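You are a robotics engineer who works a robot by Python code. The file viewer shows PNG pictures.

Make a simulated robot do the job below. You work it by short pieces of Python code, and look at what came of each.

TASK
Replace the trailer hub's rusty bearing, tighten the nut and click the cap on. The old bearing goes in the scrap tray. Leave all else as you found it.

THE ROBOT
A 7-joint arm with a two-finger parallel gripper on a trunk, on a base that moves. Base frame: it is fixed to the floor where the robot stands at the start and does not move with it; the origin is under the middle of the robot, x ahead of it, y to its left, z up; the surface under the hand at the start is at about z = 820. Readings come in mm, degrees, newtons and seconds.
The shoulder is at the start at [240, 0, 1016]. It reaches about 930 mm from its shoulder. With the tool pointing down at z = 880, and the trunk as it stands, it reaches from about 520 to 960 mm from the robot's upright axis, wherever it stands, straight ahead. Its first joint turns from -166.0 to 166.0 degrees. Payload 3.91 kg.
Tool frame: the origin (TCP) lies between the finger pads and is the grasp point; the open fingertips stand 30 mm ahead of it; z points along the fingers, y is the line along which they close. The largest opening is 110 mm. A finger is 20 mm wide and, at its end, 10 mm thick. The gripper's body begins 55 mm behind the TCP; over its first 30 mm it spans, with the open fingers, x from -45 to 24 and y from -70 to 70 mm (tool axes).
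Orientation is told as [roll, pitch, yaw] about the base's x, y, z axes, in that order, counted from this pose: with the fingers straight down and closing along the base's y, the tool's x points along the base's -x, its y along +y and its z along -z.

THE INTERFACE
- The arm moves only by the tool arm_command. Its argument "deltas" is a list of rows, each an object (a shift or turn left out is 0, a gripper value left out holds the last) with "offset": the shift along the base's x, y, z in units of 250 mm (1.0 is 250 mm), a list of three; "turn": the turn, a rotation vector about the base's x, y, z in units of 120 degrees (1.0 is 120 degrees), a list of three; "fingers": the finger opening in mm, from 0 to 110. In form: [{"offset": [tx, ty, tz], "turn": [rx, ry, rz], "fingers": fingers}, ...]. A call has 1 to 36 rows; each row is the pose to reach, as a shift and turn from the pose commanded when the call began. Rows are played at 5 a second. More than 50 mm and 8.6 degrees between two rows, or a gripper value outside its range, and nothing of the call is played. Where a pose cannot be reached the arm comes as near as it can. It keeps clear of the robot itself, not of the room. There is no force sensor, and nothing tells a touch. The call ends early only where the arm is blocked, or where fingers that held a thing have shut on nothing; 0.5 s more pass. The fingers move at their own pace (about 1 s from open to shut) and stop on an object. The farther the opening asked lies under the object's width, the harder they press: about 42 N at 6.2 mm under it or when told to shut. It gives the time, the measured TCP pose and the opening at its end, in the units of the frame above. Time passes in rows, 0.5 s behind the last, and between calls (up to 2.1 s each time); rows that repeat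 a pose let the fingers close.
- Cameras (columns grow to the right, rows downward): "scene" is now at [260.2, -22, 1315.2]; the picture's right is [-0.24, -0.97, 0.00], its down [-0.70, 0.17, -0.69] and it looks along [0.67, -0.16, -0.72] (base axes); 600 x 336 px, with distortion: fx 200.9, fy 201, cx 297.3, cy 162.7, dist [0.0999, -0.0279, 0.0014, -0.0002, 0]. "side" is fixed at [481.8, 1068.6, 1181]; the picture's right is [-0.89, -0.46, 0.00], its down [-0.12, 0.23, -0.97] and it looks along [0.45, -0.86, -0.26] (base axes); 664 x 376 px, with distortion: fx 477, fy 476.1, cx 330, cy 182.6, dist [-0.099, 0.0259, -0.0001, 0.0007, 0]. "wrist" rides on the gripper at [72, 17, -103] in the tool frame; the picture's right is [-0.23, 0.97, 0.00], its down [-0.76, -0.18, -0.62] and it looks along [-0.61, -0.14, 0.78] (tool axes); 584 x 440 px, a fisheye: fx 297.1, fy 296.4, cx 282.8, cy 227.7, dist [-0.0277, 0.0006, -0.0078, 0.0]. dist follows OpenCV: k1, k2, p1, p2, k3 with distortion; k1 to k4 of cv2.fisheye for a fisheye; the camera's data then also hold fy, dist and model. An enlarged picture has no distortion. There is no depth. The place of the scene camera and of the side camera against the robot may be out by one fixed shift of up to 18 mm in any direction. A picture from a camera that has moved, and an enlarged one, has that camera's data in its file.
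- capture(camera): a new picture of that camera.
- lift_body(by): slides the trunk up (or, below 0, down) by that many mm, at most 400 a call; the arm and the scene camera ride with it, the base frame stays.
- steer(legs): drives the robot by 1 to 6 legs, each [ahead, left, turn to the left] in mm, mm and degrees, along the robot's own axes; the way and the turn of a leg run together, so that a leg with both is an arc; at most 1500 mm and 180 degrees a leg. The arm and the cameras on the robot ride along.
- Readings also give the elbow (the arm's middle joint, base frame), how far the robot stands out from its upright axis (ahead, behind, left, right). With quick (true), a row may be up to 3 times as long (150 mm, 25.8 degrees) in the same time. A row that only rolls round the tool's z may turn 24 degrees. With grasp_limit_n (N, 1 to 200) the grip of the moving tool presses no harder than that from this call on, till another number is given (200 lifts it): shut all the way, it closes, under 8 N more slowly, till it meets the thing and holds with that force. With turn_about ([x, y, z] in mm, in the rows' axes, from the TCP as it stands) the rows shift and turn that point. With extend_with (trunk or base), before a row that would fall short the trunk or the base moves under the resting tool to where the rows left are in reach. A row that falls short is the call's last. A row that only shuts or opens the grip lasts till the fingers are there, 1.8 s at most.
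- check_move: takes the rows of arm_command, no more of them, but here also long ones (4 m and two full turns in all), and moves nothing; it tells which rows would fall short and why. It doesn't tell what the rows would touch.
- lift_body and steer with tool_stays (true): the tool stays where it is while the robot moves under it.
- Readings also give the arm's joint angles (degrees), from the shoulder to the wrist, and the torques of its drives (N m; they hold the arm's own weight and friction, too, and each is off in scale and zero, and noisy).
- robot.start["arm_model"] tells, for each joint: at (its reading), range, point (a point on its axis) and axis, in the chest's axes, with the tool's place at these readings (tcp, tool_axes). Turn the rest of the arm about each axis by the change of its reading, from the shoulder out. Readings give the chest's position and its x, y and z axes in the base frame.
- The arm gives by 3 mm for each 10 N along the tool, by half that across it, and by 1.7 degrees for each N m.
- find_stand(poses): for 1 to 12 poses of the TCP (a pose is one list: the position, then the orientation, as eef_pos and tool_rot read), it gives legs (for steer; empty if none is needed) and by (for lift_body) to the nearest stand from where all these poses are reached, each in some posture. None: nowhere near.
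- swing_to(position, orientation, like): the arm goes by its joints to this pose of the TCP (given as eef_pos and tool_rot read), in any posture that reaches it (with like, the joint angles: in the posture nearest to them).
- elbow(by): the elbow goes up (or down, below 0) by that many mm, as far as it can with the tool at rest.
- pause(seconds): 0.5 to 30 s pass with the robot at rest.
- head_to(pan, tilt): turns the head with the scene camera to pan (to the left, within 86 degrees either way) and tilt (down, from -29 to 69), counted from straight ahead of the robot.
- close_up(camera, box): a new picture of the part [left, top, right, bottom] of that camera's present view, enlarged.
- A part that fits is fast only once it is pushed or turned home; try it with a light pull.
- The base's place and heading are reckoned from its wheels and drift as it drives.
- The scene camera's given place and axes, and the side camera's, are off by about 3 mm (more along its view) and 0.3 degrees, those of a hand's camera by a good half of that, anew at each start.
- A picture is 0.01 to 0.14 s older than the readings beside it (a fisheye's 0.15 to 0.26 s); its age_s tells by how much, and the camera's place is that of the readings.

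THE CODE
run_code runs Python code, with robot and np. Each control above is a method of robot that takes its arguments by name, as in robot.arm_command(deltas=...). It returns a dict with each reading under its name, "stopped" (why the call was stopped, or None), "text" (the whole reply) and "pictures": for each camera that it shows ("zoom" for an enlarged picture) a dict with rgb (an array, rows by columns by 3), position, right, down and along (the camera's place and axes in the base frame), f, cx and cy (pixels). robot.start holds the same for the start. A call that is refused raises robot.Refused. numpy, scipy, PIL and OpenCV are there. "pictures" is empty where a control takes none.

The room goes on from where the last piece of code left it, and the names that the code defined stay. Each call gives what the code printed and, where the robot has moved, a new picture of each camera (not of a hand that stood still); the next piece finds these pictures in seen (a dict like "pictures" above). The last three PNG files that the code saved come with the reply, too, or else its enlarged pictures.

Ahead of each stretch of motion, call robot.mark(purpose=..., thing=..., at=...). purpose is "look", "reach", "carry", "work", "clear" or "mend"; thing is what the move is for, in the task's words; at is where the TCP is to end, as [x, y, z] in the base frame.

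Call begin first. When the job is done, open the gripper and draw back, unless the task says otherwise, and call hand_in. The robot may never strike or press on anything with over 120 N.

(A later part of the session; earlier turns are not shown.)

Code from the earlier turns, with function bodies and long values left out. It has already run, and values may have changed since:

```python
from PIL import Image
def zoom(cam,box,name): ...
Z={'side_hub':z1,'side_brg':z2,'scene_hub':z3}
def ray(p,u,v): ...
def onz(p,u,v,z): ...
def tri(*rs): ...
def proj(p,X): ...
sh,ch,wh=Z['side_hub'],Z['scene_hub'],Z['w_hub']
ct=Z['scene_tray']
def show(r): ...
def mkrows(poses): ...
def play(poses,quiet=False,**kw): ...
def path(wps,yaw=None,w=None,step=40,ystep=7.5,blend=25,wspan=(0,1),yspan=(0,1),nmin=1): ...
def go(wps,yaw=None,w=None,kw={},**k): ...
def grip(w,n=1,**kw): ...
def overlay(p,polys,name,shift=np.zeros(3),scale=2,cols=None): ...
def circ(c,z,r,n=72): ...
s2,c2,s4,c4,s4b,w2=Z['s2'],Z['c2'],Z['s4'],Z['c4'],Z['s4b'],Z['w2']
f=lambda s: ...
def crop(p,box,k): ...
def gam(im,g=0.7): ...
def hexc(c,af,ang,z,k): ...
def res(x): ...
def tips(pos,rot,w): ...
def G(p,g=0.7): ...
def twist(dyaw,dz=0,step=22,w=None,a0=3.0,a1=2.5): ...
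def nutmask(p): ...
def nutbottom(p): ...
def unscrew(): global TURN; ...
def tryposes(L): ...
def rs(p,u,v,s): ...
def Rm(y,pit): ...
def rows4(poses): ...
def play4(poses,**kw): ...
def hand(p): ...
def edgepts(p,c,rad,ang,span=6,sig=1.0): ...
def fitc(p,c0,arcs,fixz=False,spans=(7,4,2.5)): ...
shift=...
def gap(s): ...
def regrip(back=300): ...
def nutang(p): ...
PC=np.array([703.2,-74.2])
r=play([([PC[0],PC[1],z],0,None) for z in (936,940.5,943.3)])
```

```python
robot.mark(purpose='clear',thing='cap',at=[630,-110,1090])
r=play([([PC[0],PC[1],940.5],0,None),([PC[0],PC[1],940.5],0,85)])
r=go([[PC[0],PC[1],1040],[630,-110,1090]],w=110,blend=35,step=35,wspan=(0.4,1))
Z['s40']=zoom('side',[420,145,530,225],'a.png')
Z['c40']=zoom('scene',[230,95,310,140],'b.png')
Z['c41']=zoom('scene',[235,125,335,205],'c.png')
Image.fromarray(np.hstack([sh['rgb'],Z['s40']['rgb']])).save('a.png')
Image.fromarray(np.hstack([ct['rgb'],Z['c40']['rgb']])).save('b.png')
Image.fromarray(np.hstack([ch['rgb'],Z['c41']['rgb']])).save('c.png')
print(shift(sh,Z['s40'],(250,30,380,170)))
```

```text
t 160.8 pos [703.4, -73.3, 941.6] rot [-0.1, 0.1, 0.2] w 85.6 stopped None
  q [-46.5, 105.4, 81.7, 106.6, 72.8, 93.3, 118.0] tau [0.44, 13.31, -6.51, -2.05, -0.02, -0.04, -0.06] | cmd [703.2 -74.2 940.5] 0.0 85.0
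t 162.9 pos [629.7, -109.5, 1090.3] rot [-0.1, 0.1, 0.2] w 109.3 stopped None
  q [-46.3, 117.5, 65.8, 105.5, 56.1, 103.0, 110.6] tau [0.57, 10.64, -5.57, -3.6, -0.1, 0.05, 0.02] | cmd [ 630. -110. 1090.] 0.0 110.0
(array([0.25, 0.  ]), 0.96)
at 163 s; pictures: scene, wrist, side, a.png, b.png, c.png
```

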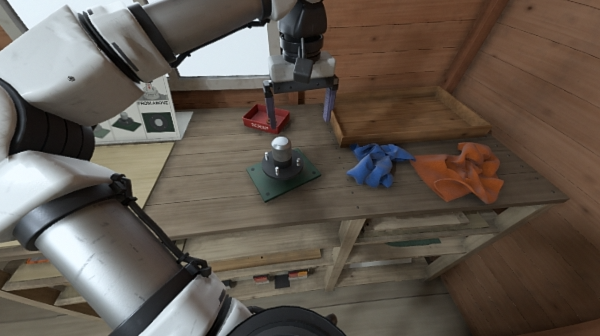

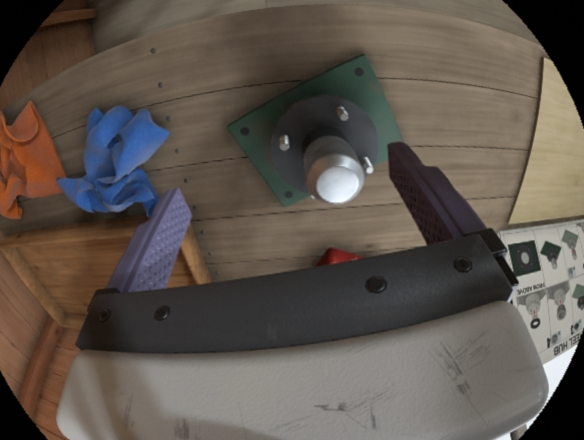

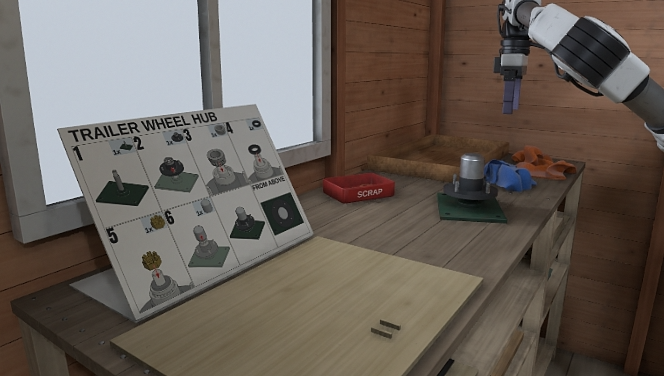

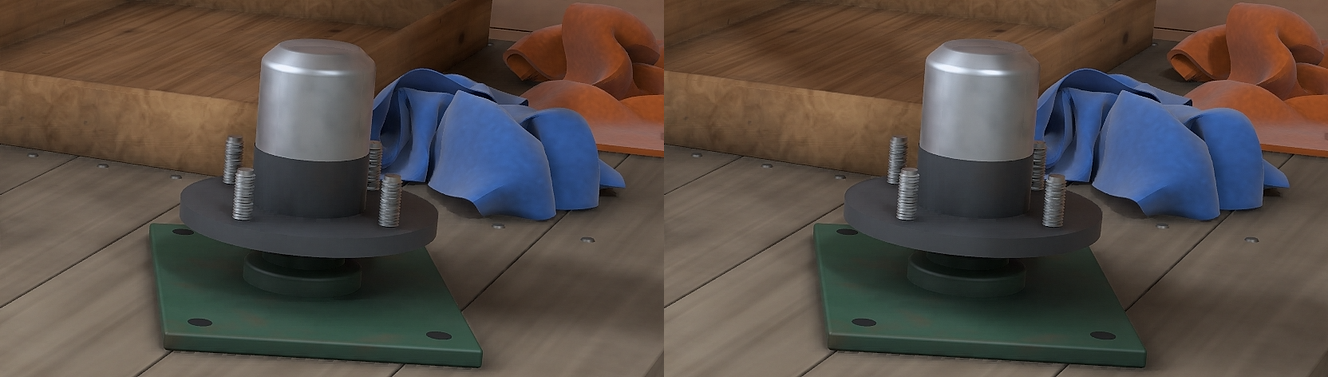

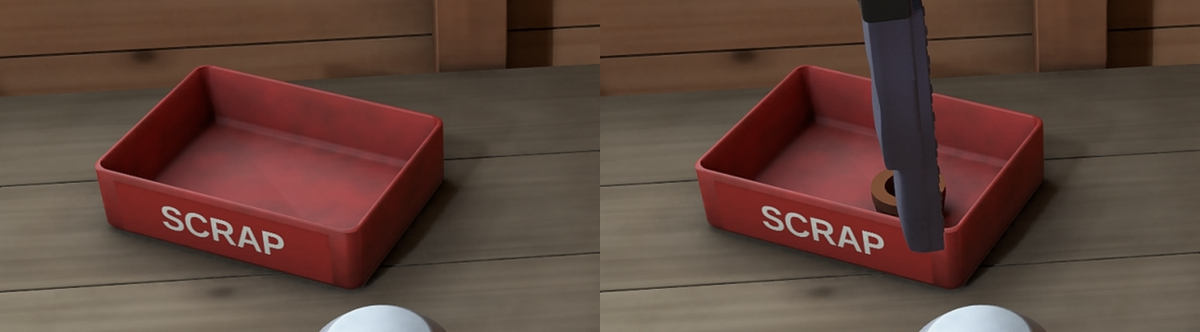

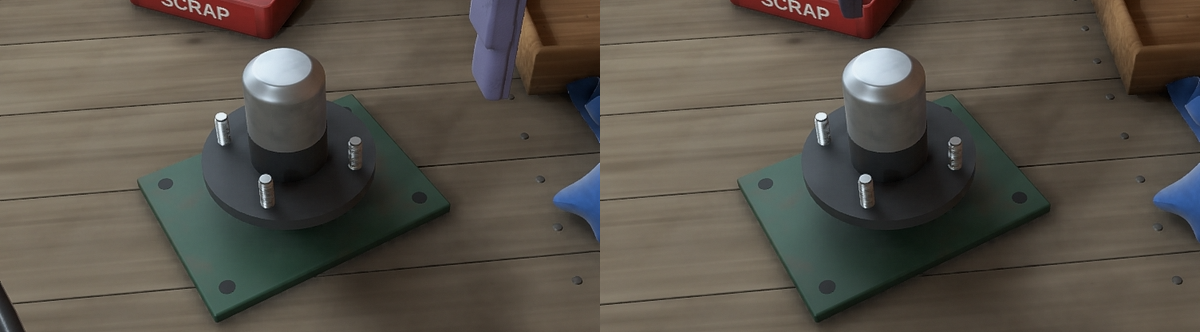

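Request:
hand_in()

```text
Handed in.
```

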